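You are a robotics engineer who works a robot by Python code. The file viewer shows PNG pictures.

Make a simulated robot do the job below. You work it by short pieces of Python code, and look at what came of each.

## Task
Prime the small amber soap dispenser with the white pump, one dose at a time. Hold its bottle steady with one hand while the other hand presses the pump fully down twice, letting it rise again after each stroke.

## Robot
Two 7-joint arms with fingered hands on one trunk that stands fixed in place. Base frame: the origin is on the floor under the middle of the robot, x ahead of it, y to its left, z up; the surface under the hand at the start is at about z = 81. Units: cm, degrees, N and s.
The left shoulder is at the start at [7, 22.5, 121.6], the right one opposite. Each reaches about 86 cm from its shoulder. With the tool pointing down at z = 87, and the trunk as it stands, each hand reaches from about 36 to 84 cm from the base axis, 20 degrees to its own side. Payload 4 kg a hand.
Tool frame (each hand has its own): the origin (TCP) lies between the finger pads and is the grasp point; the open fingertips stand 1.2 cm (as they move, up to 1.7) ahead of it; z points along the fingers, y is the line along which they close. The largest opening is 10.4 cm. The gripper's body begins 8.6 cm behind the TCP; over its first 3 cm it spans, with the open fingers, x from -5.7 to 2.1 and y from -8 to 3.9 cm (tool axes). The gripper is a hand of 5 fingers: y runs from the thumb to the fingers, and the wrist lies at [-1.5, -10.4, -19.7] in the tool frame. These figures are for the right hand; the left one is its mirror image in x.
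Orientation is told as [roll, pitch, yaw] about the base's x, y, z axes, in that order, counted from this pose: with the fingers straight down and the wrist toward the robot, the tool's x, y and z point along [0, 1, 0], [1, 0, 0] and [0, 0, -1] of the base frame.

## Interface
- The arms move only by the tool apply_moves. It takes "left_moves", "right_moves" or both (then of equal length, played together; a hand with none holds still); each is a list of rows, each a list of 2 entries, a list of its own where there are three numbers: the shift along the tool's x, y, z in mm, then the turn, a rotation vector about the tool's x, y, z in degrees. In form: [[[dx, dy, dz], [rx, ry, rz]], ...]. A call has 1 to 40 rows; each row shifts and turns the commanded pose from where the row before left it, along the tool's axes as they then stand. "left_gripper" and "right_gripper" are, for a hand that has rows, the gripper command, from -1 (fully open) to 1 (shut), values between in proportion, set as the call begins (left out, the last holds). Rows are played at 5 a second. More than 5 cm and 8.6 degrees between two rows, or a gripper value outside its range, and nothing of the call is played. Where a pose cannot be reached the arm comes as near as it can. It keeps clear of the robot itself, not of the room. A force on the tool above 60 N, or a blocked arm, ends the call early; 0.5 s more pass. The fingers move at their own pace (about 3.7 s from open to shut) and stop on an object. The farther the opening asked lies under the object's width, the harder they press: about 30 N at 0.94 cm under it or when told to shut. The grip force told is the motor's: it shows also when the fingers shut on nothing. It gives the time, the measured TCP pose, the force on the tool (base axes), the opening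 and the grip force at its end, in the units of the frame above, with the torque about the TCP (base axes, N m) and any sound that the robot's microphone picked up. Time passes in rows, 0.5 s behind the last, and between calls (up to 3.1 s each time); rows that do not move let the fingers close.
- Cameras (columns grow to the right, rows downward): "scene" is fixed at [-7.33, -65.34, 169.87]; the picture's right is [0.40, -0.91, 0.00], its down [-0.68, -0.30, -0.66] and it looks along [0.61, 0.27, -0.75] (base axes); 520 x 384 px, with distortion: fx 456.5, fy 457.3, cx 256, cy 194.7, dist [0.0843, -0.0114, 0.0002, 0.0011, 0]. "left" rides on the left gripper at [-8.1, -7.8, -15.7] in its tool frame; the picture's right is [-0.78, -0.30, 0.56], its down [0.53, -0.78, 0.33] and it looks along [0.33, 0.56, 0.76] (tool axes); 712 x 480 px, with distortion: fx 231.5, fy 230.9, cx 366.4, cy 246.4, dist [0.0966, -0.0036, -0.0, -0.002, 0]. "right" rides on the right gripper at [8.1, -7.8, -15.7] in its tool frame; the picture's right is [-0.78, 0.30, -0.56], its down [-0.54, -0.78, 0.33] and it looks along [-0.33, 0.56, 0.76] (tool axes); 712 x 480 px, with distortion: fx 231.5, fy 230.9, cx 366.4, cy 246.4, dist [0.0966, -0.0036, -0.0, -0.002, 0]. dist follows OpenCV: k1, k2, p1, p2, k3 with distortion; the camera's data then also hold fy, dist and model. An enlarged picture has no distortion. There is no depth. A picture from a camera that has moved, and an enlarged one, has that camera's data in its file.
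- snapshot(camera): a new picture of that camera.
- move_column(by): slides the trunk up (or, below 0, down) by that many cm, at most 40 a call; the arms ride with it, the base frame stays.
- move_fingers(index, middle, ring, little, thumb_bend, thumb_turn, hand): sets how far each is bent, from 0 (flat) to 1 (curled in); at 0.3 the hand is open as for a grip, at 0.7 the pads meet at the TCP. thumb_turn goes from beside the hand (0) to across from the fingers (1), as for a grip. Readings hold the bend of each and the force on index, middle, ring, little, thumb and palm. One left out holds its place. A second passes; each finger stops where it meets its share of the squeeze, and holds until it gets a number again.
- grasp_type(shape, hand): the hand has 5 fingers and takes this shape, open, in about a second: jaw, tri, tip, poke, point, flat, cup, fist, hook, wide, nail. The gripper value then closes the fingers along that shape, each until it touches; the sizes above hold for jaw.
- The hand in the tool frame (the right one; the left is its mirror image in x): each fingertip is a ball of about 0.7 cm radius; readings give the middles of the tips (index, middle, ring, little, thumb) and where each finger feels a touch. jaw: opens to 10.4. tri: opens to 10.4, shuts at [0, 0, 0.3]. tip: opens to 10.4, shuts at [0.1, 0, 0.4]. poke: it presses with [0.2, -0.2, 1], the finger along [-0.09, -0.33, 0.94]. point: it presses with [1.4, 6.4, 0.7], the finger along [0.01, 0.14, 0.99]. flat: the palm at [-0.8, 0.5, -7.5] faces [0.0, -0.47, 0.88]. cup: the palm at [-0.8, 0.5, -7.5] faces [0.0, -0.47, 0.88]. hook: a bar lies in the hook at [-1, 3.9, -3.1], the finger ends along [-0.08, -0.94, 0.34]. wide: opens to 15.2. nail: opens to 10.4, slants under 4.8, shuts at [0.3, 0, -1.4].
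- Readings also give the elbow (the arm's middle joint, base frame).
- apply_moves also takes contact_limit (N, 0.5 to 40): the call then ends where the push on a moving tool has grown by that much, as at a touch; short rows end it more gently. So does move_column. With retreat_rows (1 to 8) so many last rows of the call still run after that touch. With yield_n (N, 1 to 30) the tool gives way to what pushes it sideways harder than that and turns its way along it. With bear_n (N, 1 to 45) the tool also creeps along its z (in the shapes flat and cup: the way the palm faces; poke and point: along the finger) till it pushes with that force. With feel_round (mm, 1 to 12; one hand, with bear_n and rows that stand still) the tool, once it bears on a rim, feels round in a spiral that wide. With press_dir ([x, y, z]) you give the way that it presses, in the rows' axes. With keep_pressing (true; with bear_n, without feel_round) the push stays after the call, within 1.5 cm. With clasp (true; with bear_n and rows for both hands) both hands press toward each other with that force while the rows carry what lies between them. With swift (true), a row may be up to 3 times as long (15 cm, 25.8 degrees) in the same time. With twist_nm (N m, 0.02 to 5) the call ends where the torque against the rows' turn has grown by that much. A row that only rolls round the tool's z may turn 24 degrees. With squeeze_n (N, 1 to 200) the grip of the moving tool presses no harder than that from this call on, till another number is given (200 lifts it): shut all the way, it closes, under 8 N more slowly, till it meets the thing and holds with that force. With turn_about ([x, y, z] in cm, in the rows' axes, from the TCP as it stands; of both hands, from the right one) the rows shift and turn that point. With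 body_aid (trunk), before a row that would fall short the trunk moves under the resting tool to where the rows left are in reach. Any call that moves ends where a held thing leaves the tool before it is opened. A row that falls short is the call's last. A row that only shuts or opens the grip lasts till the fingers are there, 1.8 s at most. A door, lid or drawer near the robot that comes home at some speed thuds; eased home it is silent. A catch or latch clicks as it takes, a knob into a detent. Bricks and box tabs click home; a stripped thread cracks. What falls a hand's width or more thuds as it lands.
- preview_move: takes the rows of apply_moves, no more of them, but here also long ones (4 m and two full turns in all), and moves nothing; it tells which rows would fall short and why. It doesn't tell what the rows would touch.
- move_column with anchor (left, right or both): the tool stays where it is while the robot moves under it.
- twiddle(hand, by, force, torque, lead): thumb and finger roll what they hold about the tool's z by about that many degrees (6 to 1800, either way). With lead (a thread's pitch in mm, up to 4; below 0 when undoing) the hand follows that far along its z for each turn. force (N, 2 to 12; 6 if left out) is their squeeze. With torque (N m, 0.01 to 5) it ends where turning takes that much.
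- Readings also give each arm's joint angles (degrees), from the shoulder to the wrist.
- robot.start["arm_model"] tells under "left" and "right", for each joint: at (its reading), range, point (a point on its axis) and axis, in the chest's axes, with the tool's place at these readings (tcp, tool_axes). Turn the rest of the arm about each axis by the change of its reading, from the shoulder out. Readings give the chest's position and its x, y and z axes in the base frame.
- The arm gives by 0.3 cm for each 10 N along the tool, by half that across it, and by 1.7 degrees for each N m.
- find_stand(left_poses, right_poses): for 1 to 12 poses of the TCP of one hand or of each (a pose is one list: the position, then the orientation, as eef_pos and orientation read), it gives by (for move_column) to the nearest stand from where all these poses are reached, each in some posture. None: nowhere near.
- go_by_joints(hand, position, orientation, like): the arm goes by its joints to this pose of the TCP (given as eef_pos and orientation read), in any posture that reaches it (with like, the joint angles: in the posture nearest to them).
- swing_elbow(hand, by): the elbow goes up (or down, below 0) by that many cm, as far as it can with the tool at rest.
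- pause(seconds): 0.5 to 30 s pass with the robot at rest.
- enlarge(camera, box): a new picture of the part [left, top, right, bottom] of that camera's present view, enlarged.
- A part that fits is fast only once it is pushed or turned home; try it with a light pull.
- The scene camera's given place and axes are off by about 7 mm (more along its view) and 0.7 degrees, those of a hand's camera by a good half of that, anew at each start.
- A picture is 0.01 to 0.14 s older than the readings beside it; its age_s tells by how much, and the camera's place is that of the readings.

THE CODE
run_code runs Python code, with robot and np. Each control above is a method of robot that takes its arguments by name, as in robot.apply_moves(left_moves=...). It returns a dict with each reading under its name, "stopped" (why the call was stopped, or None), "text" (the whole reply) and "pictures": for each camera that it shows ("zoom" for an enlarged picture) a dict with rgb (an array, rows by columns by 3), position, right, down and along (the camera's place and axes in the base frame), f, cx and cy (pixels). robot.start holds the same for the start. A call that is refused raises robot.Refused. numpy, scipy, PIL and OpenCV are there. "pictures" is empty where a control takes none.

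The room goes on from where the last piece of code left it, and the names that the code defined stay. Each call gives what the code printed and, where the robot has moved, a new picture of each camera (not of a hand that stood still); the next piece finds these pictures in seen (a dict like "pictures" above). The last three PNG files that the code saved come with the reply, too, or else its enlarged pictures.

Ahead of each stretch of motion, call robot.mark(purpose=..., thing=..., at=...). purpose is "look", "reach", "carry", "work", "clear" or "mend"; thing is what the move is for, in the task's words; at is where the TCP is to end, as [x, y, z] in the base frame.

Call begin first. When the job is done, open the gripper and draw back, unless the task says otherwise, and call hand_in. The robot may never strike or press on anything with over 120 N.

Request:
begin()

```text
The code runs in /workdir/runs/start0.
time_s: 0.0
left_eef_pos: [44.05, -2.14, 120.19]
left_orientation: [0.0, -0.1, -0.1]
left_wrist_force: [0.2, 0.9, -0.2]
left_torque: [0.01, 0.0, 0.01]
left_width: 10.35
left_grasp_force: 0.0
left_shape: jaw
left_bend: [0.3, 0.3, 0.3, 0.3, 0.3, 0.97]
left_finger forces: [0.0, 0.0, 0.0, 0.1, 0.1, 0.0]
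left_fingertips: [[-0.61, 5.73, 0.28], [1.08, 5.87, 0.42], [2.79, 6.08, -0.06], [4.27, 5.74, -1.89], [0.02, -5.9, 0.21]]
left_joint angles: [130.3, 17.2, -95.7, 110.7, -88.7, 84.5, -86.7]
left_elbow: [31.39, 30.54, 142.2]
right_eef_pos: [35.24, -36.63, 120.75]
right_orientation: [0.0, -0.1, -0.1]
right_wrist_force: [0.1, 0.5, 0.6]
right_torque: [0.02, 0.01, -0.03]
right_width: 10.38
right_grasp_force: 0.1
right_shape: jaw
right_bend: [0.3, 0.3, 0.3, 0.3, 0.3, 0.97]
right_finger forces: [0.0, 0.0, 0.0, 0.0, 0.0, 0.0]
right_fingertips: [[0.62, 5.8, 0.31], [-1.07, 5.9, 0.46], [-2.74, 5.94, 0.01], [-4.32, 5.76, -1.96], [0.01, -5.92, 0.14]]
right_joint angles: [58.7, 101.4, -18.2, 130.8, 100.4, -86.0, 36.5]
right_elbow: [3.03, -54.86, 126.21]
trunk travel left (down, up): [-71.1, 22.9]
chest position: [-0.01, -0.04, 121.56]
chest axes: [[1.0, 0.0, -0.0001], [0.0, 1.0, 0.0002], [0.0001, -0.0002, 1.0]]
at 0 s; pictures: scene, right, left
```

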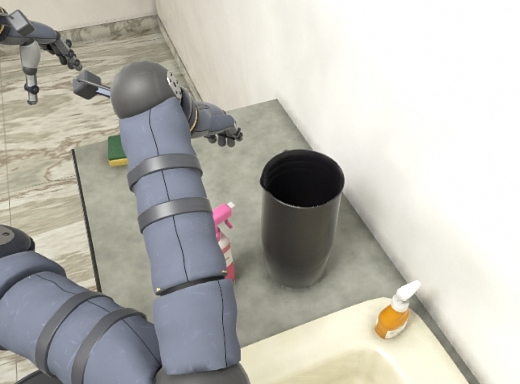

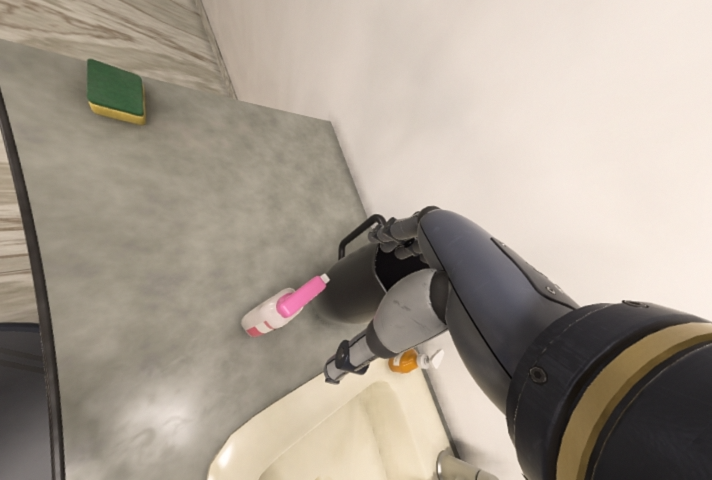

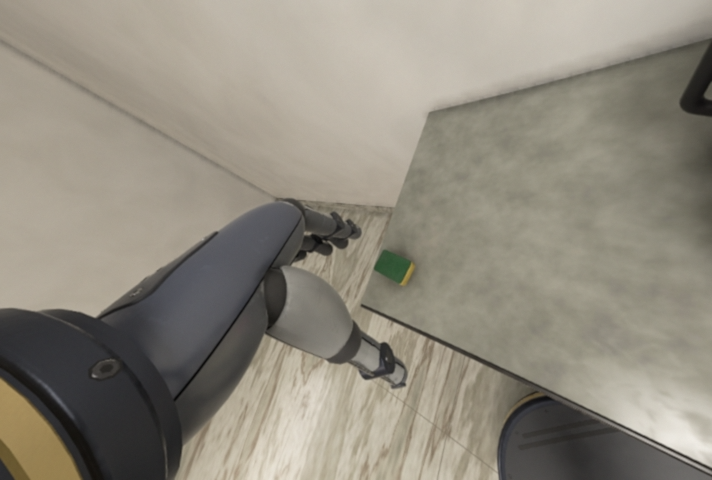

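```python
from PIL import Image
import cv2, json
S=robot.start
print(S.keys())
for k,p in S['pictures'].items():
    print(k,{a:(b if a!='rgb' else b.shape) for a,b in p.items()})
print(S['arm_model'])
z1=robot.enlarge(camera='scene',box=[355,265,445,350])
z2=robot.enlarge(camera='right',box=[370,325,460,395])
for z in (z1,z2):
    print(z['text'])
    print({a:(b if a!='rgb' else b.shape) for a,b in z['pictures']['zoom'].items()})
```

```text
dict_keys(['stopped', 'text', 'time_s', 'left_eef_pos', 'left_orientation', 'left_wrist_force', 'left_torque', 'left_width', 'left_grasp_force', 'left_shape', 'left_bend', 'left_finger forces', 'left_fingertips', 'left_joint angles', 'left_elbow', 'right_eef_pos', 'right_orientation', 'right_wrist_force', 'right_torque', 'right_width', 'right_grasp_force', 'right_shape', 'right_bend', 'right_finger forces', 'right_fingertips', 'right_joint angles', 'right_elbow', 'trunk travel left (down, up)', 'chest position', 'chest axes', 'pictures', 'arm_model'])
scene {'position': array([ -7.33, -65.34, 169.87]), 'right': array([ 0.4037, -0.9149,  0.    ]), 'down': array([-0.6848, -0.3022, -0.6631]), 'along': array([ 0.6066,  0.2677, -0.7486]), 'f': 456.5, 'cx': 256.0, 'cy': 194.7, 'fy': 457.3, 'dist': array([ 0.0843, -0.0114,  0.0002,  0.0011,  0.    ]), 'model': 'radial', 'age_s': 0.103, 'rgb': (384, 520, 3)}
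right {'position': array([ 27.52, -28.62, 136.45]), 'right': array([ 0.2943, -0.7776,  0.5556]), 'down': array([-0.7764, -0.5336, -0.3355]), 'along': array([ 0.5574, -0.3327, -0.7607]), 'f': 231.5, 'cx': 366.4, 'cy': 246.4, 'fy': 230.9, 'dist': array([ 0.0966, -0.0036, -0.    , -0.002 ,  0.    ]), 'model': 'radial', 'age_s': 0.097, 'rgb': (480, 712, 3)}
left {'position': array([ 36.22, -10.12, 135.96]), 'right': array([-0.2955, -0.7763, -0.5569]), 'down': array([-0.7766,  0.5347, -0.3333]), 'along': array([ 0.5566,  0.3339, -0.7608]), 'f': 231.5, 'cx': 366.4, 'cy': 246.4, 'fy': 230.9, 'dist': array([ 0.0966, -0.0036, -0.    , -0.002 ,  0.    ]), 'model': 'radial', 'age_s': 0.104, 'rgb': (480, 712, 3)}
{'left': {'at': [130.35, 17.22, -95.66, 110.68, -88.74, 84.47, -86.74], 'range': [[-66.0, 170.0], [-23.0, 147.0], [-147.0, 147.0], [2.0, 144.0], [-164.0, 164.0], [-115.0, 115.0], [-172.0, 172.0]], 'point': [[6.98, 15.52, 0.01], [6.98, 22.52, 0.0], [14.19, 25.45, 6.13], [31.58, 30.39, 20.64], [33.27, 20.41, 20.79], [33.54, -0.54, 18.47], [36.86, -0.54, 14.08]], 'axis': [[0.0, -1.0, 0.0002], [-0.6475, 0.0001, 0.7621], [-0.7279, -0.2961, -0.6185], [0.6221, 0.0941, -0.7773], [-0.0127, 0.9938, 0.1101], [0.7964, -0.0565, 0.6022], [-0.6031, 0.0009, 0.7977]], 'slides': [False, False, False, False, False, False, False], 'tcp': [44.02, -2.06, -1.24], 'tool_axes': [[0.0002, 1.0, -0.0009], [1.0, -0.0002, 0.0016], [0.0016, -0.0009, -1.0]]}, 'right': {'at': [58.67, 101.38, -18.24, 130.75, 100.42, -85.96, 36.52], 'range': [[-66.0, 170.0], [-23.0, 147.0], [-147.0, 147.0], [2.0, 144.0], [-164.0, 164.0], [-115.0, 115.0], [-172.0, 172.0]], 'point': [[6.98, -15.48, 0.01], [6.98, -22.48, 0.01], [5.31, -32.19, 1.03], [2.93, -54.95, 4.71], [10.43, -50.63, 9.95], [24.82, -38.13, 18.94], [28.14, -38.13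, 14.55]], 'axis': [[0.0, -1.0, 0.0002], [-0.5198, -0.0001, -0.8543], [-0.1686, -0.9803, 0.1028], [-0.6327, 0.1876, 0.7514], [0.6827, 0.5932, 0.4267], [0.4741, -0.8039, 0.3592], [0.6028, -0.001, -0.7979]], 'slides': [False, False, False, False, False, False, False], 'tcp': [35.29, -36.65, -0.77], 'tool_axes': [[0.0009, 1.0, -0.0006], [1.0, -0.0009, 0.0012], [0.0012, -0.0006, -1.0]]}}
4.59 times; it has an f, cx and cy of its own
{'position': array([ -7.33, -65.34, 169.87]), 'right': array([ 0.4037, -0.9149,  0.    ]), 'down': array([-0.6848, -0.3022, -0.6631]), 'along': array([ 0.6066,  0.2677, -0.7486]), 'f': 2095.7, 'cx': -390.6, 'cy': -317.0, 'age_s': 0.103, 'rgb': (385, 520, 3)}
7.20 times; it has an f, cx and cy of its own
{'position': array([ 27.52, -28.62, 136.45]), 'right': array([ 0.2943, -0.7776,  0.5556]), 'down': array([-0.7764, -0.5336, -0.3355]), 'along': array([ 0.5574, -0.3327, -0.7607]), 'f': 1667.0, 'cx': 13.2, 'cy': -554.2, 'age_s': 0.097, 'rgb': (481, 712, 3)}
at 0 s; pictures: 002_zoom.png, 003_zoom.png
```

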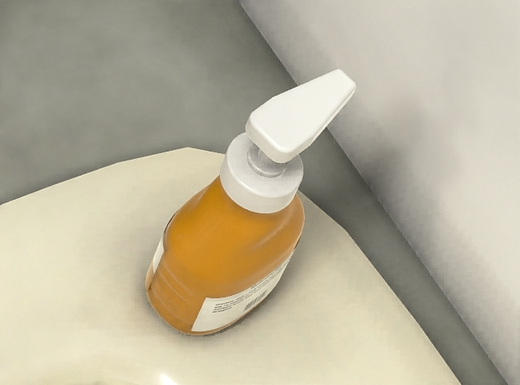

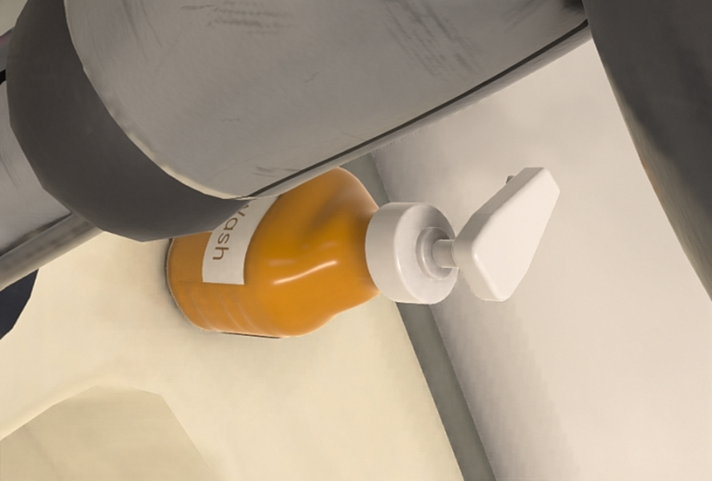

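```python
np.set_printoptions(precision=2,suppress=True,linewidth=150)
def ray(p,u,v):
    if 'dist' in p and p.get('dist') is not None:
        K=np.array([[p['f'],0,p['cx']],[0,p.get('fy',p['f']),p['cy']],[0,0,1]])
        x,y=cv2.undistortPointsIter(np.array([[[u,v]]],float),K,np.array(p['dist'],float),None,None,(3,100,1e-9))[0,0]
    else:
        x,y=(u-p['cx'])/p['f'],(v-p['cy'])/p['f']
    d=x*np.array(p['right'])+y*np.array(p['down'])+np.array(p['along'])
    return np.array(p['position'],float),d/np.linalg.norm(d)
def tri(*obs):
    A=np.zeros((3,3));b=np.zeros(3);R=[]
    for p,u,v in obs:
        o,d=ray(p,u,v);M=np.eye(3)-np.outer(d,d);A+=M;b+=M@o;R.append((o,M))
    X=np.linalg.solve(A,b)
    return X,np.array([np.linalg.norm(M@(X-o)) for o,M in R])
def onz(p,u,v,z):
    o,d=ray(p,u,v);return o+d*(z-o[2])/d[2]
def proj(p,X):
    X=np.atleast_2d(X)-np.array(p['position'])
    c=np.stack([X@p['right'],X@p['down'],X@p['along']],1)
    K=np.array([[p['f'],0,p['cx']],[0,p.get('fy',p['f']),p['cy']],[0,0,1]])
    return cv2.projectPoints(c,np.zeros(3),np.zeros(3),K,np.array(p.get('dist',np.zeros(5)),float))[0][:,0]
Z1=z1['pictures']['zoom'];Z2=z2['pictures']['zoom']
P0=S['pictures']
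print('nozzle tip top',tri((Z1,347,77),(Z2,553,180)))
print('head back top',tri((Z1,267,135),(Z2,490,272)))
print('head back L',tri((Z1,250,118),(Z2,473,246)))
print('head back R',tri((Z1,286,152),(Z2,505,298)))
print('collar top centre',tri((Z1,265,162),(Z2,432,252)))
print('counter corner', tri((P0['scene'],277,99),(P0['right'],331,121),(P0['left'],429,112)))
print('counter front corner', tri((P0['scene'],74,149),(P0['left'],362,305)))
z3=robot.enlarge(camera='scene',box=[200,130,520,384])
z4=robot.enlarge(camera='right',box=[300,280,560,480])
z5=robot.enlarge(camera='right',box=[220,190,460,350])
```

```text
nozzle tip top (array([ 45.14, -74.73,  95.62]), array([0.2, 0.2]))
head back top (array([ 41.31, -72.34,  95.58]), array([0.13, 0.13]))
head back L (array([ 41.84, -71.56,  95.49]), array([0.15, 0.15]))
head back R (array([ 40.83, -73.18,  95.57]), array([0.16, 0.16]))
collar top centre (array([ 42.01, -72.81,  92.54]), array([0.15, 0.15]))
counter corner (array([105.46, -23.1 ,  80.68]), array([0.37, 0.37, 0.71]))
counter front corner (array([61.87, 23.37, 77.9 ]), array([0.21, 0.21]))
at 0 s; pictures: 004_zoom.png, 005_zoom.png, 006_zoom.png
```

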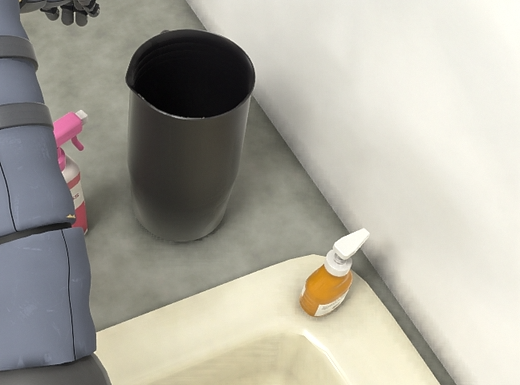

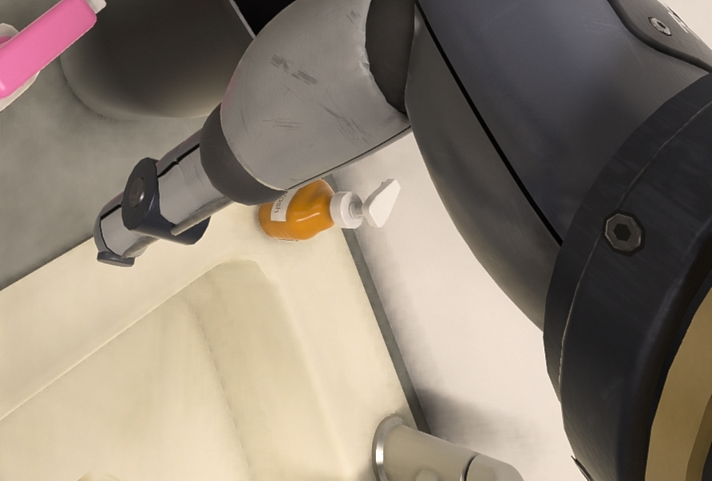

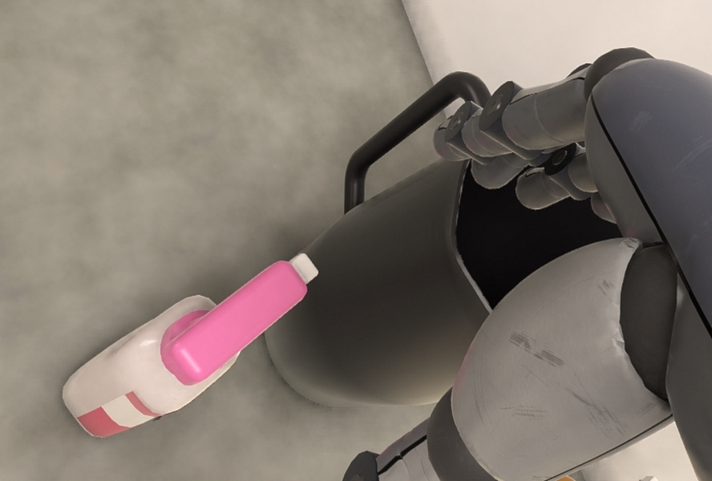

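```python
def ortho(p,z,x0=-10,x1=110,y0=-110,y1=30,s=6):
    xs=np.arange(x1,x0,-1/s);ys=np.arange(y1,y0,-1/s)
    X,Y=np.meshgrid(xs,ys,indexing='ij')
    P=np.stack([X.ravel(),Y.ravel(),np.full(X.size,z)],1)
    D=P-p['position'];c=np.stack([D@p['right'],D@p['down'],D@p['along']],1)
    x=c[:,0]/c[:,2];y=c[:,1]/c[:,2];r2=x*x+y*y;k=p.get('dist',np.zeros(5))
    g=1+k[0]*r2+k[1]*r2*r2
    u=p['f']*(x*g+2*k[2]*x*y+k[3]*(r2+2*x*x))+p['cx'];v=p.get('fy',p['f'])*(y*g+k[2]*(r2+2*y*y)+2*k[3]*x*y)+p['cy']
    bad=(c[:,2]<1)|(r2>5);u[bad]=-1
    im=cv2.remap(p['rgb'],u.reshape(X.shape).astype('f4'),v.reshape(X.shape).astype('f4'),cv2.INTER_LINEAR)
    for xx in range(x0,x1,10):
        r=int((x1-xx)*s);cv2.line(im,(0,r),(im.shape[1],r),(0,120,255),1);cv2.putText(im,str(xx),(2,r-2),0,.4,(255,0,0),1)
    for yy in range(y0,y1,10):
        q=int((y1-yy)*s);cv2.line(im,(q,0),(q,im.shape[0]),(0,120,255),1);cv2.putText(im,str(yy),(q+2,12),0,.4,(255,0,0),1)
    return im
for k in ('scene','right','left'):
    Image.fromarray(ortho(P0[k],81)).save(f'o_{k}.png')
for o in ([0,0,-60],[0,-50,-70],[0,-70,-70]):
    print(robot.find_stand(left_poses=[[42,-72.8,96]+o]))
```

```text
{'stopped': None, 'text': 'by: None', 'by': None, 'pictures': {}}
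{'stopped': None, 'text': 'by: None', 'by': None, 'pictures': {}}
{'stopped': None, 'text': 'by: None', 'by': None, 'pictures': {}}
at 0 s; pictures: scene, o_scene.png, o_right.png, o_left.png
```

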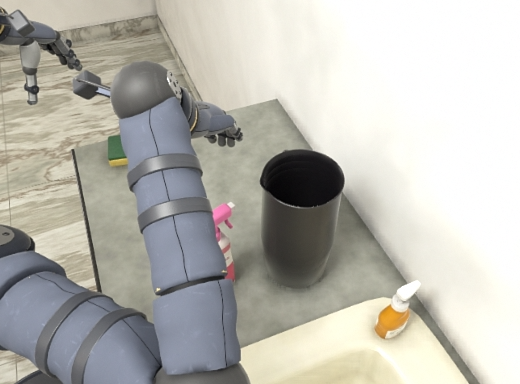

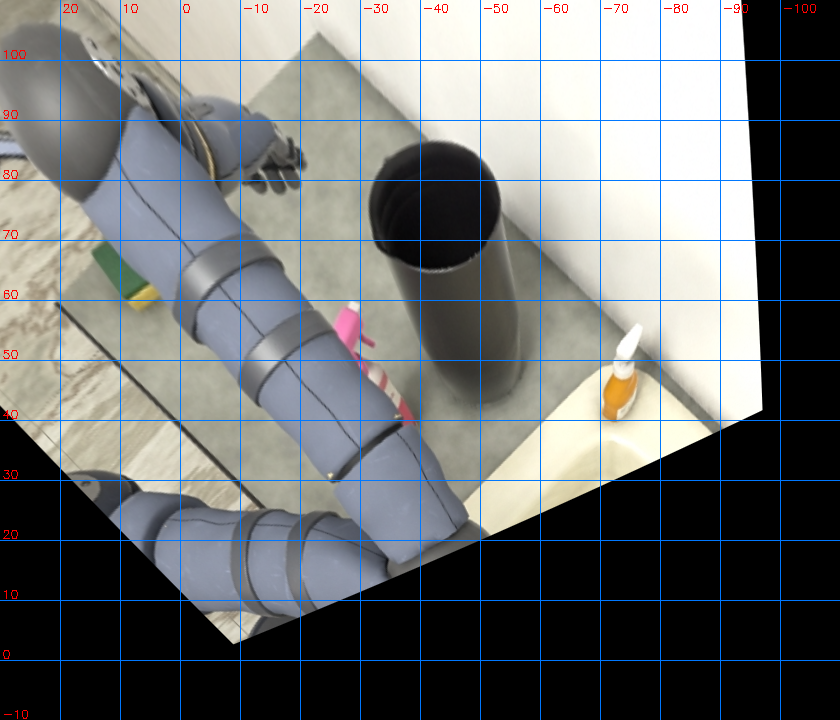

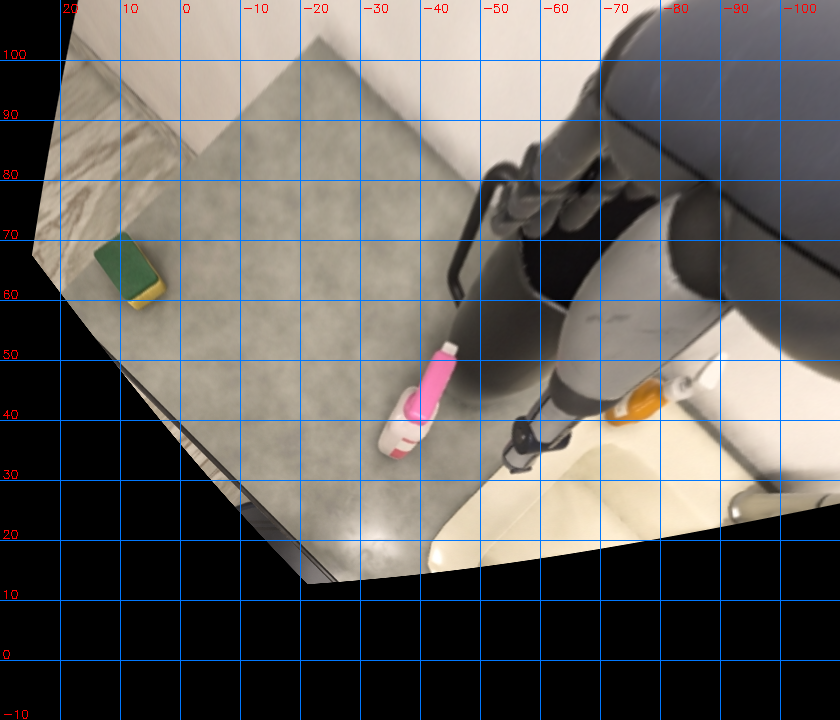

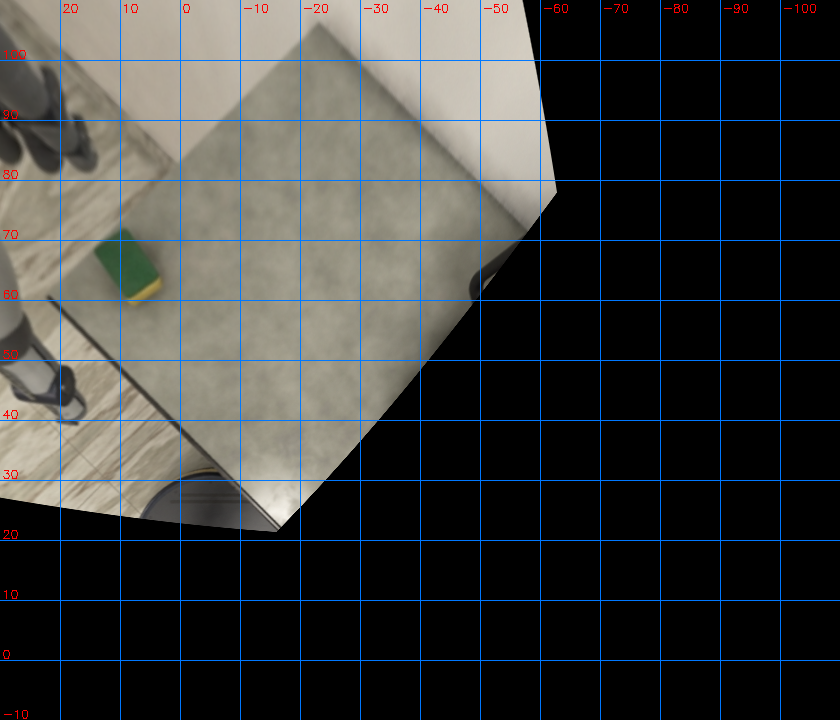

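```python
Z3=z3['pictures']['zoom'];Z4=z4['pictures']['zoom'];Z5=z5['pictures']['zoom']
print('spray nozzle',tri((Z3,83,115),(Z5,307,265)))
print('jug spout',tri((Z3,126,80),(Z5,454,250)))
for z in (104,106,108,110):
    pts=np.array([onz(Z3,u,v,z)[:2] for u,v in [(190,30),(255,75),(200,118),(150,102),(140,48),(230,41),(243,103)]])
    A=np.c_[2*pts,np.ones(len(pts))];s=np.linalg.lstsq(A,(pts**2).sum(1),rcond=None)[0]
    print(z,s[:2],np.sqrt(s[2]+s[0]**2+s[1]**2))
pts=np.array([onz(Z3,u,v,81)[:2] for u,v in [(138,220),(155,236),(180,242),(205,237),(222,220)]]+[onz(Z5,u,v,81)[:2] for u,v in [(266,340),(275,375),(300,398),(330,405)]])
A=np.c_[2*pts,np.ones(len(pts))];s=np.linalg.lstsq(A,(pts**2).sum(1),rcond=None)[0]
print('jug base',s[:2],np.sqrt(s[2]+s[0]**2+s[1]**2))
for z in (81,82,83):
    print(z,[onz(Z1,u,v,z)[:2] for u,v in [(146,290),(155,312),(175,330),(200,336),(225,328),(245,314)]])
    print(z,[onz(Z2,u,v,z)[:2] for u,v in [(171,240),(167,270),(175,300),(195,324),(215,331)]])
def overlay(p,curves,name,scale=1):
    im=cv2.resize(p['rgb'],None,fx=scale,fy=scale,interpolation=cv2.INTER_CUBIC).copy()
    for c in curves:
        q=(proj(p,np.array(c,float))+.5)*scale-.5
        cv2.polylines(im,[np.round(q*16).astype(np.int32)],False,(0,0,255),1,cv2.LINE_AA,4)
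    Image.fromarray(im).save(name)
def ell(c,z,a,b,th,n=2):
    t=np.linspace(0,2*np.pi,60);th=np.radians(th)
    x=a*np.sign(np.cos(t))*abs(np.cos(t))**(2/n);y=b*np.sign(np.sin(t))*abs(np.sin(t))**(2/n)
    return np.c_[c[0]+x*np.cos(th)-y*np.sin(th),c[1]+x*np.sin(th)+y*np.cos(th),np.full(60,z)]
c=(42.0,-72.8)
cv=[ell(c,82.3,3.2,2.1,-32,2.5),ell(c,88,3.4,2.2,-32,2.5),ell(c,91.1,1.75,1.75,0),ell(c,92.5,1.75,1.75,0)]
overlay(Z1,cv,'a.png',2);overlay(Z2,cv,'b.png',1.5)
```

```text
spray nozzle (array([ 42.26, -38.46, 103.38]), array([0., 0.]))
jug spout (array([ 44.35, -43.22, 109.51]), array([0.19, 0.19]))
104 [ 54.26 -48.57] 7.92903560772734
106 [ 52.39 -49.08] 7.688287600812457
108 [ 50.52 -49.59] 7.44753959389807
110 [ 48.65 -50.1 ] 7.206791586983816
jug base [ 49.1  -49.88] 6.84864456528032
81 [array([ 41.01, -70.45]), array([ 40.14, -71.08]), array([ 39.67, -72.1 ]), array([ 39.84, -73.18]), array([ 40.66, -74.11]), array([ 41.67, -74.78])]
81 [array([ 41.28, -70.82]), array([ 40.23, -70.95]), array([ 39.39, -71.63]), array([ 38.93, -72.8 ]), array([ 39.02, -73.8 ])]
82 [array([ 40.46, -70.39]), array([ 39.61, -71.01]), array([ 39.14, -72.02]), array([ 39.31, -73.09]), array([ 40.12, -74.02]), array([ 41.12, -74.68])]
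82 [array([ 41.03, -70.06]), array([ 40.  , -70.19]), array([ 39.18, -70.86]), array([ 38.73, -72.  ]), array([ 38.81, -72.99])]
83 [array([ 39.92, -70.34]), array([ 39.07, -70.95]), array([ 38.61, -71.95]), array([ 38.78, -73.01]), array([ 39.58, -73.92]), array([ 40.57, -74.57])]
83 [array([ 40.78, -69.3 ]), array([ 39.77, -69.43]), array([ 38.96, -70.08]), array([ 38.52, -71.2 ]), array([ 38.6 , -72.17])]
at 0 s; pictures: a.png, b.png
```

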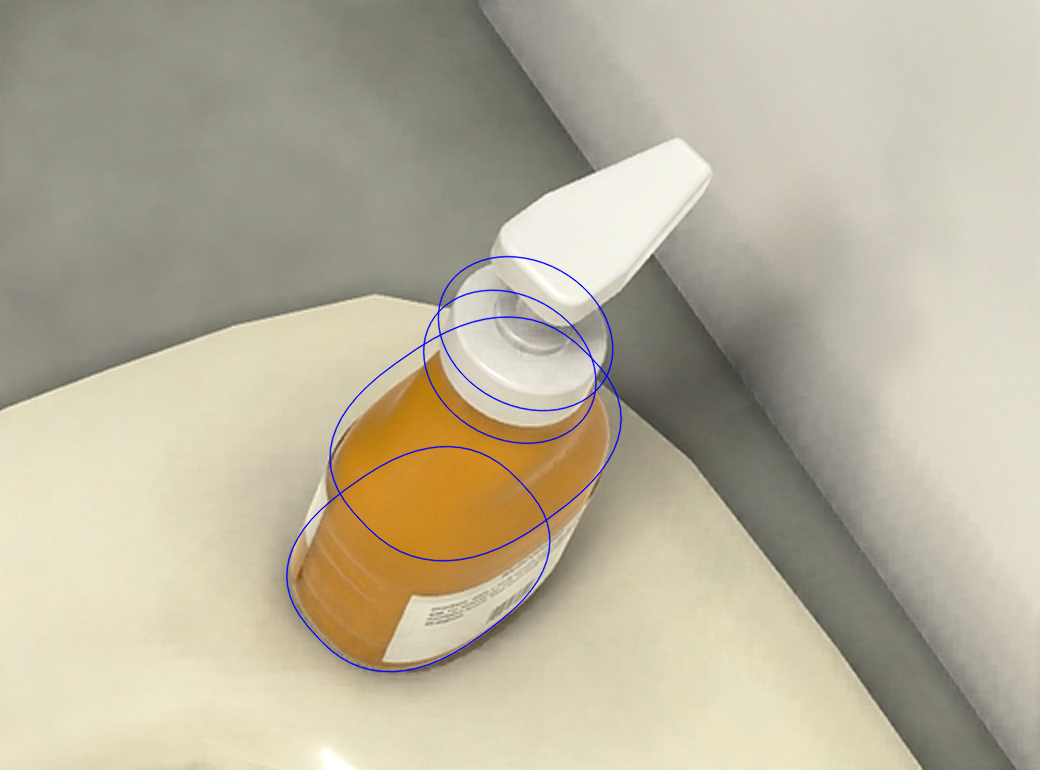

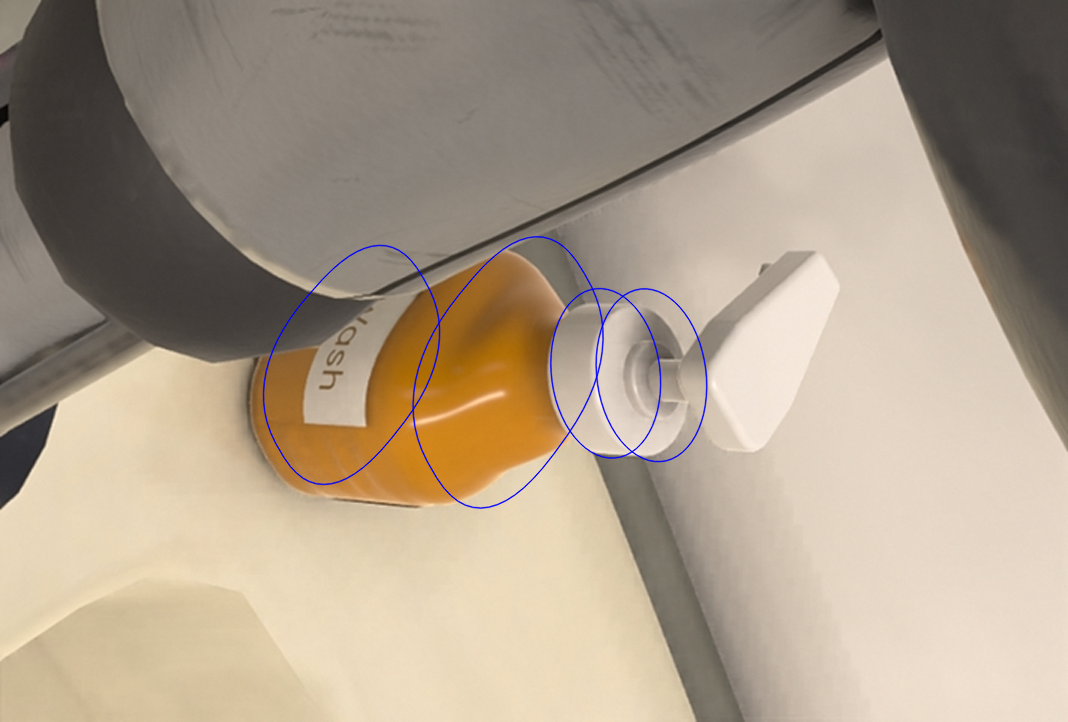

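```python
from scipy.spatial.transform import Rotation as Rot, RotationSpline, Slerp
from scipy.interpolate import CubicSpline, PchipInterpolator
R0=np.array([[0,1,0],[1,0,0],[0,0,-1]],float).T
def o2R(o): return Rot.from_euler('xyz',o,degrees=True).as_matrix()@R0
def R2o(R): return Rot.from_matrix(R@R0.T).as_euler('xyz',degrees=True)
def pose(r,h): return np.array(r[h+'_eef_pos'],float),o2R(r[h+'_orientation'])
def side(head,tilt):
    h,t=np.radians([head,tilt])
    z=np.array([np.cos(h)*np.cos(t),np.sin(h)*np.cos(t),-np.sin(t)]);y=np.array([np.sin(h),-np.cos(h),0])
    return np.stack([np.cross(y,z),y,z],1)
def path(wps,step=3.0,dang=6.5,ease=True):
    P=np.array([w[0] for w in wps],float);Rs=Rot.from_matrix(np.array([w[1] for w in wps]))
    d=[max(np.linalg.norm(P[i+1]-P[i])/step,np.degrees((Rs[i].inv()*Rs[i+1]).magnitude())/dang,1e-3) for i in range(len(P)-1)]
    s=np.r_[0,np.cumsum(d)]
    fp=PchipInterpolator(s,P);fr=Slerp(s,Rs)
    ss=np.linspace(0,s[-1],600);pp=fp(ss);rr=fr(ss)
    c=np.r_[0,np.cumsum(np.maximum(np.linalg.norm(np.diff(pp,axis=0),axis=1)/step,np.degrees((rr[:-1].inv()*rr[1:]).magnitude())/dang)+1e-9)]
    n=int(np.ceil(c[-1]+(2 if ease else 0)))
    w=np.ones(n)
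    if ease:
        for i in range(n): w[i]=min(1,(i+1)/3,(n-i)/3)
    u=np.interp(np.cumsum(w)/w.sum()*c[-1],c,ss)
    return [(fp(x),fr(x).as_matrix()) for x in u]
def rows(start,poses):
    p,R=start;out=[]
    for q,Q in poses:
        out.append([[float(v) for v in R.T@(q-p)*10],[float(v) for v in Rot.from_matrix(R.T@Q).as_rotvec(degrees=True)]]);p,R=q,Q
    return out
AM=S['arm_model']
def fk(h,q,chest=np.array([0,0,121.56])):
    m=AM[h];R=np.eye(3);t=np.zeros(3);pts=[];axs=[]
    for i in range(7):
        p=np.array(m['point'][i]);a=np.array(m['axis'][i]);a/=np.linalg.norm(a)
        pts.append(R@p+t+chest);axs.append(R@a)
        Ri=Rot.from_rotvec(a*np.radians(q[i]-m['at'][i])).as_matrix()
        t=R@(p-Ri@p)+t;R=R@Ri
    return R@np.array(m['tcp'])+t+chest,R@np.array(m['tool_axes']).T,np.array(pts),np.array(axs)
def ik(h,q,p,R,chest=np.array([0,0,121.56]),k=0.0):
    q=np.array(q,float);rg=np.array(AM[h]['range'])
    for it in range(60):
        x,Q,pts,axs=fk(h,q,chest)
        e=np.r_[(p-x)/30,Rot.from_matrix(R@Q.T).as_rotvec()]
        if np.linalg.norm(e)<1e-4 and it>0:break
        J=np.vstack([np.cross(axs,x-pts).T/30,axs.T]);Ji=J.T@np.linalg.inv(J@J.T+1e-4*np.eye(6))
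        dq=np.degrees(Ji@e)
        if it==0: dq+=k*(np.eye(7)-Ji@J)@(rg.mean(1)-q)
        q=np.clip(q+np.clip(dq,-8,8),rg[:,0],rg[:,1])
    return q,np.linalg.norm(e),pts
def handballs(h,open_=True):
    b=[([0.6,5.9,0.3],1),([-2.8,6,0],1),([-4.3,5.7,-1.9],1),([0,-6,0.2],1),([0,-5,-4],1.5),([0,-4,-8],2.5),([1,6,-4],1.4),([-4.4,5,-5],1.4),([0.5,2,-9],2),([-3.8,2,-9],2),([-1.5,-4,-12],4),([-1.5,-10.4,-19.7],5.5),([8.1,-7.8,-15.7],3.3)]
    P=np.array([x[0] for x in b],float);r=np.array([x[1] for x in b])
    if h=='left':P[:,0]*=-1
    return P,r
def cyl(X,c,r,top):
    dr=np.linalg.norm(X[:,:2]-c,axis=1)-r;dz=X[:,2]-top
    return np.where((dr>0)&(dz>0),np.hypot(dr,dz),np.maximum(dr,dz))
def clear(X,r):
    return dict(jug=(cyl(X,[49,-50],8.2,110.5)-r).min(),spray=(cyl(X,[38,-36.5],5.5,105)-r).min(),wall=((128-(X[:,0]-X[:,1]))/2**.5-r).min(),top=(X[:,2]-82-r).min())
def check(h,q,poses,extra=None,every=2,k=0.05,chest=np.array([0,0,121.56])):
    B,r=handballs(h)
    if extra is not None: B=np.vstack([B,extra[0]]);r=np.r_[r,extra[1]]
    for i,(p,R) in enumerate(poses):
        q,e,pts=ik(h,q,p,R,chest,k)
        X=np.vstack([p+B@R.T,np.linspace(pts[3],pts[5],6)]);rr=np.r_[r,[6]*6]
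        if i%every==0 or i==len(poses)-1: print(i,p.round(1),q.round(0),'e%.3f'%e,'elb',pts[3].round(0),{a:round(float(b),1) for a,b in clear(X,rr).items()})
    return q
Rg=side(-32,36);G=np.array([42.0,-72.8,86.2])
pre=G-Rg[:,2]*9
st=pose(S,'right')
p1=path([st,(np.array([33,-58,113]),Slerp([0,1],Rot.from_matrix([st[1],Rg]))(0.68).as_matrix()),(pre,Rg)])
q=check('right',S['right_joint angles'],p1)
print(robot.preview_move(right_moves=rows(st,p1+[(G,Rg)]))['text'])
q=check('right',q,path([(pre,Rg),(G,Rg)]))
bot=(np.array([Rg.T@np.array([0,0,z]) for z in (-1.5,2,7)]),np.array([4.2,3.5,4]))
W=np.array([50,-9,85.4]);Rw=side(55,36)
p2=path([(G,Rg),(G+[-1.5,0,8],Rg),(np.array([41,-67,113]),side(-22,36)),(np.array([48,-42,119]),side(15,36)),(np.array([52,-15,107]),side(46,36)),(W+[0,0,3],Rw)],step=3.6)
q=check('right',q,p2,bot)
print(robot.preview_move(right_moves=rows(st,p1[2::3]+[(G,Rg)]+p2[1::2]))['text'])
```

```text
0 [ 35.1 -37.2 120.7] [ 60. 105. -21. 131. 101. -82.  37.] e0.000 elb [  1. -55. 127.] {'jug': 10.2, 'spray': 14.6, 'wall': 31.3, 'top': 37.4}
2 [ 34.4 -40.  120.5] [ 66. 116. -32. 133. 100. -72.  41.] e0.000 elb [ -5. -53. 129.] {'jug': 9.8, 'spray': 14.4, 'wall': 29.8, 'top': 36.8}
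4 [ 33.8 -43.3 120. ] [ 70. 125. -41. 136.  95. -64.  48.] e0.000 elb [ -9. -50. 129.] {'jug': 9.4, 'spray': 13.6, 'wall': 28.3, 'top': 35.7}
6 [ 33.4 -46.5 119. ] [ 72. 131. -49. 137.  86. -57.  59.] e0.000 elb [-12. -48. 129.] {'jug': 9.0, 'spray': 12.8, 'wall': 26.6, 'top': 34.4}
8 [ 33.2 -49.7 117.8] [ 73. 134. -56. 139.  74. -52.  74.] e0.000 elb [-14. -47. 129.] {'jug': 8.6, 'spray': 12.0, 'wall': 25.0, 'top': 33.0}
10 [ 33.  -52.7 116.3] [ 75. 135. -64. 140.  60. -53.  91.] e0.000 elb [-14. -47. 128.] {'jug': 8.8, 'spray': 11.4, 'wall': 23.2, 'top': 31.4}
12 [ 33.  -55.7 114.5] [ 78. 133. -72. 140.  47. -57. 108.] e0.000 elb [-14. -48. 127.] {'jug': 8.5, 'spray': 11.3, 'wall': 21.5, 'top': 29.8}
14 [ 33.  -58.8 112.4] [ 81. 130. -80. 139.  35. -63. 123.] e0.000 elb [-12. -49. 125.] {'jug': 7.3, 'spray': 12.1, 'wall': 19.9, 'top': 27.9}
16 [ 33.5 -62.1 107.8] [ 84. 125. -94. 134.  22. -67. 140.] e0.000 elb [-10. -51. 123.] {'jug': 6.6, 'spray': 13.7, 'wall': 18.0, 'top': 23.6}
18 [ 34.2 -64.7 102.5] [  86.  118. -106.  128.   12.  -70.  156.] e0.000 elb [ -7. -52. 122.] {'jug': 6.6, 'spray': 10.3, 'wall': 16.3, 'top': 18.1}
20 [ 35.  -66.9  97. ] [  87.  110. -116.  120.    8.  -73.  172.] e0.000 elb [ -3. -54. 121.] {'jug': 6.7, 'spray': 7.6, 'wall': 14.9, 'top': 12.1}
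22 [ 35.7 -68.6  92.4] [ 119.  111. -145.  111.    3.  -74.  172.] e0.000 elb [ -2. -54. 115.] {'jug': 6.3, 'spray': 6.9, 'wall': 13.7, 'top': 7.1}
23 [ 35.8 -68.9  91.5] [ 123.  111. -147.  110.    3.  -75.  172.] e0.068 elb [ -1. -54. 114.] {'jug': 6.2, 'spray': 6.8, 'wall': 13.5, 'top': 6.1}
right hand would fall short: row 25 (row 25: joint 2, 3 at its end (1 is at the shoulder); short by 6.6 cm and 0.0 degrees; another posture of the arm reaches the last pose; with body_aid the robot looks for a place from which the rows are in reach)
right fingertips at the last pose, as now bent (base frame): [[39.5, -78.1, 86.5], [38.6, -77.7, 85.1], [37.5, -77.0, 83.9], [35.6, -75.5, 83.8], [45.3, -67.9, 86.1]]
0 [ 36.3 -69.3  91. ] [ 124.  110. -147.  108.    3.  -74.  172.] e0.117 elb [ -1. -54. 115.] {'jug': 5.9, 'spray': 6.8, 'wall': 12.9, 'top': 5.7}
2 [ 38.9 -70.9  88.8] [ 108.   93. -147.  100.   10.  -69.  172.] e0.320 elb [  7. -55. 120.] {'jug': 4.1, 'spray': 6.6, 'wall': 10.0, 'top': 3.5}
4 [ 41.5 -72.5  86.6] [  9.  85. -50.  90.  10. -66. 172.] e0.332 elb [  9. -55. 117.] {'jug': 2.9, 'spray': 7.6, 'wall': 7.0, 'top': 1.3}
5 [ 42.  -72.8  86.2] [-18.  69.  -5.  88.   1. -67. 172.] e0.000 elb [  5. -53. 110.] {'jug': 2.3, 'spray': 7.6, 'wall': 6.4, 'top': 0.8}
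0 [ 41.7 -72.8  87.3] [-22.  69.  -0.  90.   2. -67. 170.] e0.000 elb [  4. -53. 110.] {'jug': 2.6, 'spray': 7.7, 'wall': 5.3, 'top': -0.4}
2 [ 40.5 -72.8  93.1] [-37.  69.  21.  99.   6. -71. 163.] e0.000 elb [  2. -54. 112.] {'jug': 3.7, 'spray': 8.0, 'wall': 6.2, 'top': 5.4}
4 [ 40.5 -72.2 100.1] [-37.  63.  37. 106.   9. -75. 145.] e0.000 elb [ -0. -52. 110.] {'jug': 4.5, 'spray': 9.2, 'wall': 6.6, 'top': 12.4}
6 [ 40.7 -70.4 106.9] [-29.  60.  45. 112.  13. -82. 129.] e0.000 elb [  1. -52. 107.] {'jug': 6.8, 'spray': 12.1, 'wall': 7.8, 'top': 19.2}
8 [ 41. -67. 113.] [-19.  60.  47. 118.  17. -91. 118.] e0.000 elb [  3. -52. 107.] {'jug': 4.2, 'spray': 15.0, 'wall': 10.0, 'top': 18.5}
10 [ 42.5 -61.1 115.9] [-10.  57.  46. 125.  23. -94. 108.] e0.000 elb [  5. -51. 105.] {'jug': 1.8, 'spray': 15.6, 'wall': 12.4, 'top': 17.1}
12 [ 44.6 -54.5 117.6] [ -1.  58.  39. 130.  27. -99. 106.] e0.000 elb [  8. -51. 105.] {'jug': 1.4, 'spray': 13.4, 'wall': 15.0, 'top': 17.1}
14 [ 46.6 -47.8 118.6] [  10.   59.   28.  134.   31. -102.  108.] e0.000 elb [ 11. -51. 106.] {'jug': 2.4, 'spray': 10.7, 'wall': 17.7, 'top': 17.9}
16 [ 48.2 -41.  119. ] [  21.   58.   16.  138.   33. -103.  109.] e0.000 elb [ 15. -51. 106.] {'jug': 2.8, 'spray': 9.5, 'wall': 21.0, 'top': 18.4}
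18 [ 49.4 -34.1 117.8] [  30.   54.    2.  141.   31. -105.  112.] e0.000 elb [ 18. -49. 106.] {'jug': 4.0, 'spray': 8.3, 'wall': 24.7, 'top': 17.7}
20 [ 50.5 -27.6 115.5] [  34.   46.  -10.  142.   25. -105.  112.] e0.000 elb [ 21. -46. 103.] {'jug': 6.6, 'spray': 4.6, 'wall': 28.4, 'top': 15.5}
22 [ 51.4 -21.3 112.3] [  32.   39.  -19.  142.   17. -102.  110.] e0.000 elb [ 23. -43. 101.] {'jug': 11.2, 'spray': 1.8, 'wall': 32.1, 'top': 12.6}
24 [ 52.  -15.8 108. ] [ 27.  33. -25. 140.  10. -92. 106.] e0.000 elb [ 21. -40.  97.] {'jug': 14.9, 'spray': 1.6, 'wall': 35.2, 'top': 9.4}
26 [ 51.7 -12.2 102. ] [ 18.  30. -29. 136.   3. -81. 104.] e0.000 elb [ 17. -38.  94.] {'jug': 18.1, 'spray': 3.9, 'wall': 37.7, 'top': 6.4}
28 [ 51.  -10.   95.3] [  8.  28. -31. 130.  -4. -67. 103.] e0.000 elb [ 13. -37.  92.] {'jug': 20.8, 'spray': 6.3, 'wall': 39.7, 'top': 4.4}
30 [50.2 -9.1 89.6] [  0.  25. -30. 124.  -9. -55. 101.] e0.000 elb [  9. -36.  91.] {'jug': 21.9, 'spray': 7.7, 'wall': 40.8, 'top': 1.9}
31 [50.  -9.  88.4] [ -1.  24. -29. 123.  -9. -53.  99.] e0.000 elb [  8. -35.  91.] {'jug': 22.0, 'spray': 7.9, 'wall': 41.0, 'top': 0.7}
right hand would fall short: row 9, 10 (row 9: joint 2, 3 at its end (1 is at the shoulder); short by 6.7 cm and 0.0 degrees; another posture of the arm reaches the last pose; with body_aid the robot looks for a place from which the rows are in reach)
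right fingertips at the last pose, as now bent (base frame): [[55.2, -11.9, 88.7], [54.7, -12.7, 87.3], [53.9, -13.7, 86.2], [52.4, -15.6, 86.1], [45.3, -5.5, 88.3]]
at 0 s; pictures: scene
```

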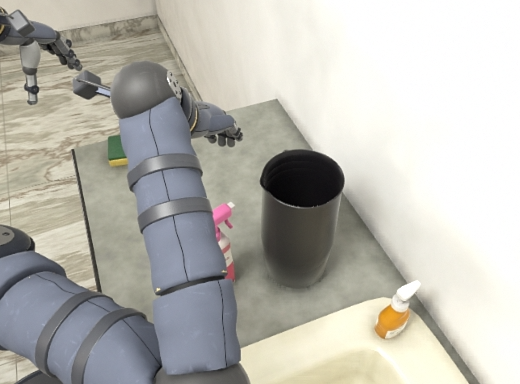

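```python
from scipy.optimize import least_squares
def ik_el(h,q0,p,R,ez,chest=np.array([0,0,121.56]),free=False):
    rg=np.array(AM[h]['range'])*(2 if free else 1)
    def f(q):
        x,Q,pts,_=fk(h,q,chest)
        return np.r_[(p-x),30*Rot.from_matrix(R@Q.T).as_rotvec(),0.05*(pts[3][2]-ez)]
    s=least_squares(f,np.clip(q0,rg[:,0]+.1,rg[:,1]-.1),bounds=(rg[:,0],rg[:,1]))
    return s.x,np.linalg.norm(s.fun[:6]),fk(h,s.x,chest)[2]
for hd,tl in ((-32,36),(-32,30),(-32,45),(-22,36)):
    for ez in (96,100,104,108,112):
        q,e,pts=ik_el('right',[-18,60,0,88,0,-67,150],G,side(hd,tl),ez,free=True)
        print(hd,tl,ez,q.round(0),round(e,2),pts[3].round(0))
pv=robot.preview_move(right_moves=rows(st,p1));print({k:v for k,v in pv.items() if k!='text'})
for mid in ([35,-58,116],[37,-62,116],[36,-66,112],[38,-68,114],[33,-62,108],[30,-55,104]):
    for fr_ in (0.3,0.5,0.7):
        pp=path([st,(np.array(mid,float),Slerp([0,1],Rot.from_matrix([st[1],Rg]))(fr_).as_matrix()),(pre,Rg)])
        B,r=handballs('right');cl=[clear(p+B@R.T,r) for p,R in pp]
        t=robot.preview_move(right_moves=rows(st,pp+path([(pre,Rg),(G,Rg)])))['text']
        print(mid,fr_,{k:round(float(min(c[k] for c in cl)),1) for k in ('jug','spray')},t.split('\n')[0][:150])
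```

```text
-32 36 96 [-10.  38.  24.  88. -17. -62. 134.] 0.0 [  5. -43.  96.]
-32 36 100 [-15.  48.  16.  88. -11. -65. 147.] 0.0 [  3. -47. 100.]
-32 36 104 [-18.  57.   8.  88.  -6. -66. 158.] 0.0 [  3. -50. 104.]
-32 36 108 [-19.  66.  -1.  88.  -1. -67. 168.] 0.0 [  4. -53. 108.]
-32 36 112 [-16.  74. -13.  88.   4. -67. 178.] 0.0 [  6. -54. 112.]
-32 30 96 [-12.  37.  23.  88. -22. -58. 144.] 0.0 [  4. -43.  96.]
-32 30 100 [-16.  48.  14.  88. -18. -61. 156.] 0.0 [  3. -47. 100.]
-32 30 104 [-19.  57.   6.  88. -13. -64. 167.] 0.0 [  3. -50. 104.]
-32 30 108 [-19.  66.  -4.  88.  -8. -66. 177.] 0.0 [  4. -53. 108.]
-32 30 112 [-14.  75. -19.  88.  -3. -67. 188.] 0.0 [  7. -54. 112.]
-32 45 96 [ -5.  38.  26.  87. -11. -69. 122.] 0.0 [  7. -43.  96.]
-32 45 100 [-10.  48.  17.  87.  -4. -71. 134.] 0.0 [  5. -47. 100.]
-32 45 104 [-14.  57.  10.  87.   2. -71. 144.] 0.0 [  5. -50. 104.]
-32 45 108 [-16.  66.   2.  87.   8. -70. 154.] 0.0 [  5. -53. 108.]
-32 45 112 [-14.  74.  -9.  87.  13. -68. 163.] 0.0 [  7. -54. 112.]
-22 36 96 [-14.  37.  30.  89. -10. -51. 124.] 0.0 [  3. -43.  96.]
-22 36 100 [-20.  46.  22.  89.  -8. -52. 138.] 0.0 [  1. -47. 100.]
-22 36 104 [-25.  55.  16.  89.  -6. -54. 150.] 0.0 [  1. -50. 104.]
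-22 36 108 [-29.  64.  10.  89.  -4. -54. 162.] 0.0 [  2. -52. 108.]
-22 36 112 [-31.  72.   3.  89.  -1. -55. 173.] 0.0 [  3. -54. 112.]
{'stopped': None, 'every row is in reach': '', 'right fingertips at the last pose, as now bent (base frame)': [[33.3, -74.2, 91.8], [32.5, -73.8, 90.4], [31.3, -73.1, 89.2], [29.4, -71.7, 89.1], [39.1, -64.1, 91.4]], 'pictures': {}}
[35, -58, 116] 0.3 {'jug': 6.2, 'spray': 7.3} right hand would fall short: row 27, 28, 29 (row 27: joint 2, 3 at its end (1 is at the shoulder); short by 2.1 cm and 0.0 degrees; another posture of
[35, -58, 116] 0.5 {'jug': 6.2, 'spray': 7.3} right hand would fall short: row 26, 27, 28 (row 26: joint 2, 3 at its end (1 is at the shoulder); short by 2.2 cm and 0.0 degrees; another posture of
[35, -58, 116] 0.7 {'jug': 5.0, 'spray': 7.3} right hand would fall short: row 29, 30, 31 (row 29: joint 2, 3 at its end (1 is at the shoulder); short by 2.2 cm and 0.0 degrees; another posture of
[37, -62, 116] 0.3 {'jug': 6.2, 'spray': 7.3} right hand would fall short: row 28, 29, 30 (row 28: joint 2, 3 at its end (1 is at the shoulder); short by 2.1 cm and 0.0 degrees; another posture of
[37, -62, 116] 0.5 {'jug': 6.2, 'spray': 7.3} right hand would fall short: row 26, 27, 28 (row 26: joint 2, 3 at its end (1 is at the shoulder); short by 2.2 cm and 0.0 degrees; another posture of
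[37, -62, 116] 0.7 {'jug': 5.1, 'spray': 7.3} right hand would fall short: row 28, 29, 30 (row 28: joint 2, 3 at its end (1 is at the shoulder); short by 2.1 cm and 0.0 degrees; another posture of
[36, -66, 112] 0.3 {'jug': 6.2, 'spray': 7.3} right hand would fall short: row 30, 31, 32, 33 (row 30: joint 2, 3 at its end (1 is at the shoulder); short by 2.1 cm and 0.0 degrees; another postur
[36, -66, 112] 0.5 {'jug': 6.2, 'spray': 7.3} right hand would fall short: row 27, 28, 29 (row 27: joint 2, 3 at its end (1 is at the shoulder); short by 2.2 cm and 0.0 degrees; another posture of
[36, -66, 112] 0.7 {'jug': 6.2, 'spray': 7.3} right hand would fall short: row 27, 28, 29 (row 27: joint 2, 3 at its end (1 is at the shoulder); short by 2.2 cm and 0.0 degrees; another posture of
[38, -68, 114] 0.3 {'jug': 6.0, 'spray': 7.3} right hand would fall short: row 31, 32, 33 (row 31: joint 2, 3 at its end (1 is at the shoulder); short by 2.3 cm and 0.0 degrees; another posture of
[38, -68, 114] 0.5 {'jug': 6.0, 'spray': 7.3} right hand would fall short: row 28, 29, 30 (row 28: joint 2, 3 at its end (1 is at the shoulder); short by 2.1 cm and 0.0 degrees; another posture of
[38, -68, 114] 0.7 {'jug': 6.0, 'spray': 7.3} right hand would fall short: row 28, 29, 30 (row 28: joint 2, 3 at its end (1 is at the shoulder); short by 2.1 cm and 0.0 degrees; another posture of
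[33, -62, 108] 0.3 {'jug': 3.7, 'spray': 7.3} right hand would fall short: row 29, 30, 31 (row 29: joint 2, 3 at its end (1 is at the shoulder); short by 2.3 cm and 0.0 degrees; another posture of
[33, -62, 108] 0.5 {'jug': 5.1, 'spray': 7.3} right hand would fall short: row 26, 27, 28 (row 26: joint 2, 3 at its end (1 is at the shoulder); short by 2.4 cm and 0.0 degrees; another posture of
[33, -62, 108] 0.7 {'jug': 6.2, 'spray': 7.3} right hand would fall short: row 26, 27, 28 (row 26: joint 2, 3 at its end (1 is at the shoulder); short by 2.2 cm and 0.0 degrees; another posture of
[30, -55, 104] 0.3 {'jug': 2.8, 'spray': 7.3} right hand would fall short: row 28, 29, 30 (row 28: joint 2, 3 at its end (1 is at the shoulder); short by 2.2 cm and 0.0 degrees; another posture of
[30, -55, 104] 0.5 {'jug': 3.8, 'spray': 7.3} right hand would fall short: row 25, 26, 27, 28 (row 25: joint 2, 3 at its end (1 is at the shoulder); short by 2.2 cm and 0.0 degrees; another postur
[30, -55, 104] 0.7 {'jug': 6.0, 'spray': 6.7} right hand would fall short: row 6, 7, 8, 9, 10, 11, 12 (row 6: joint 4 at its end (1 is at the shoulder); short by 1.3 cm and 5.0 degrees; another po
at 0 s; pictures: scene
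```

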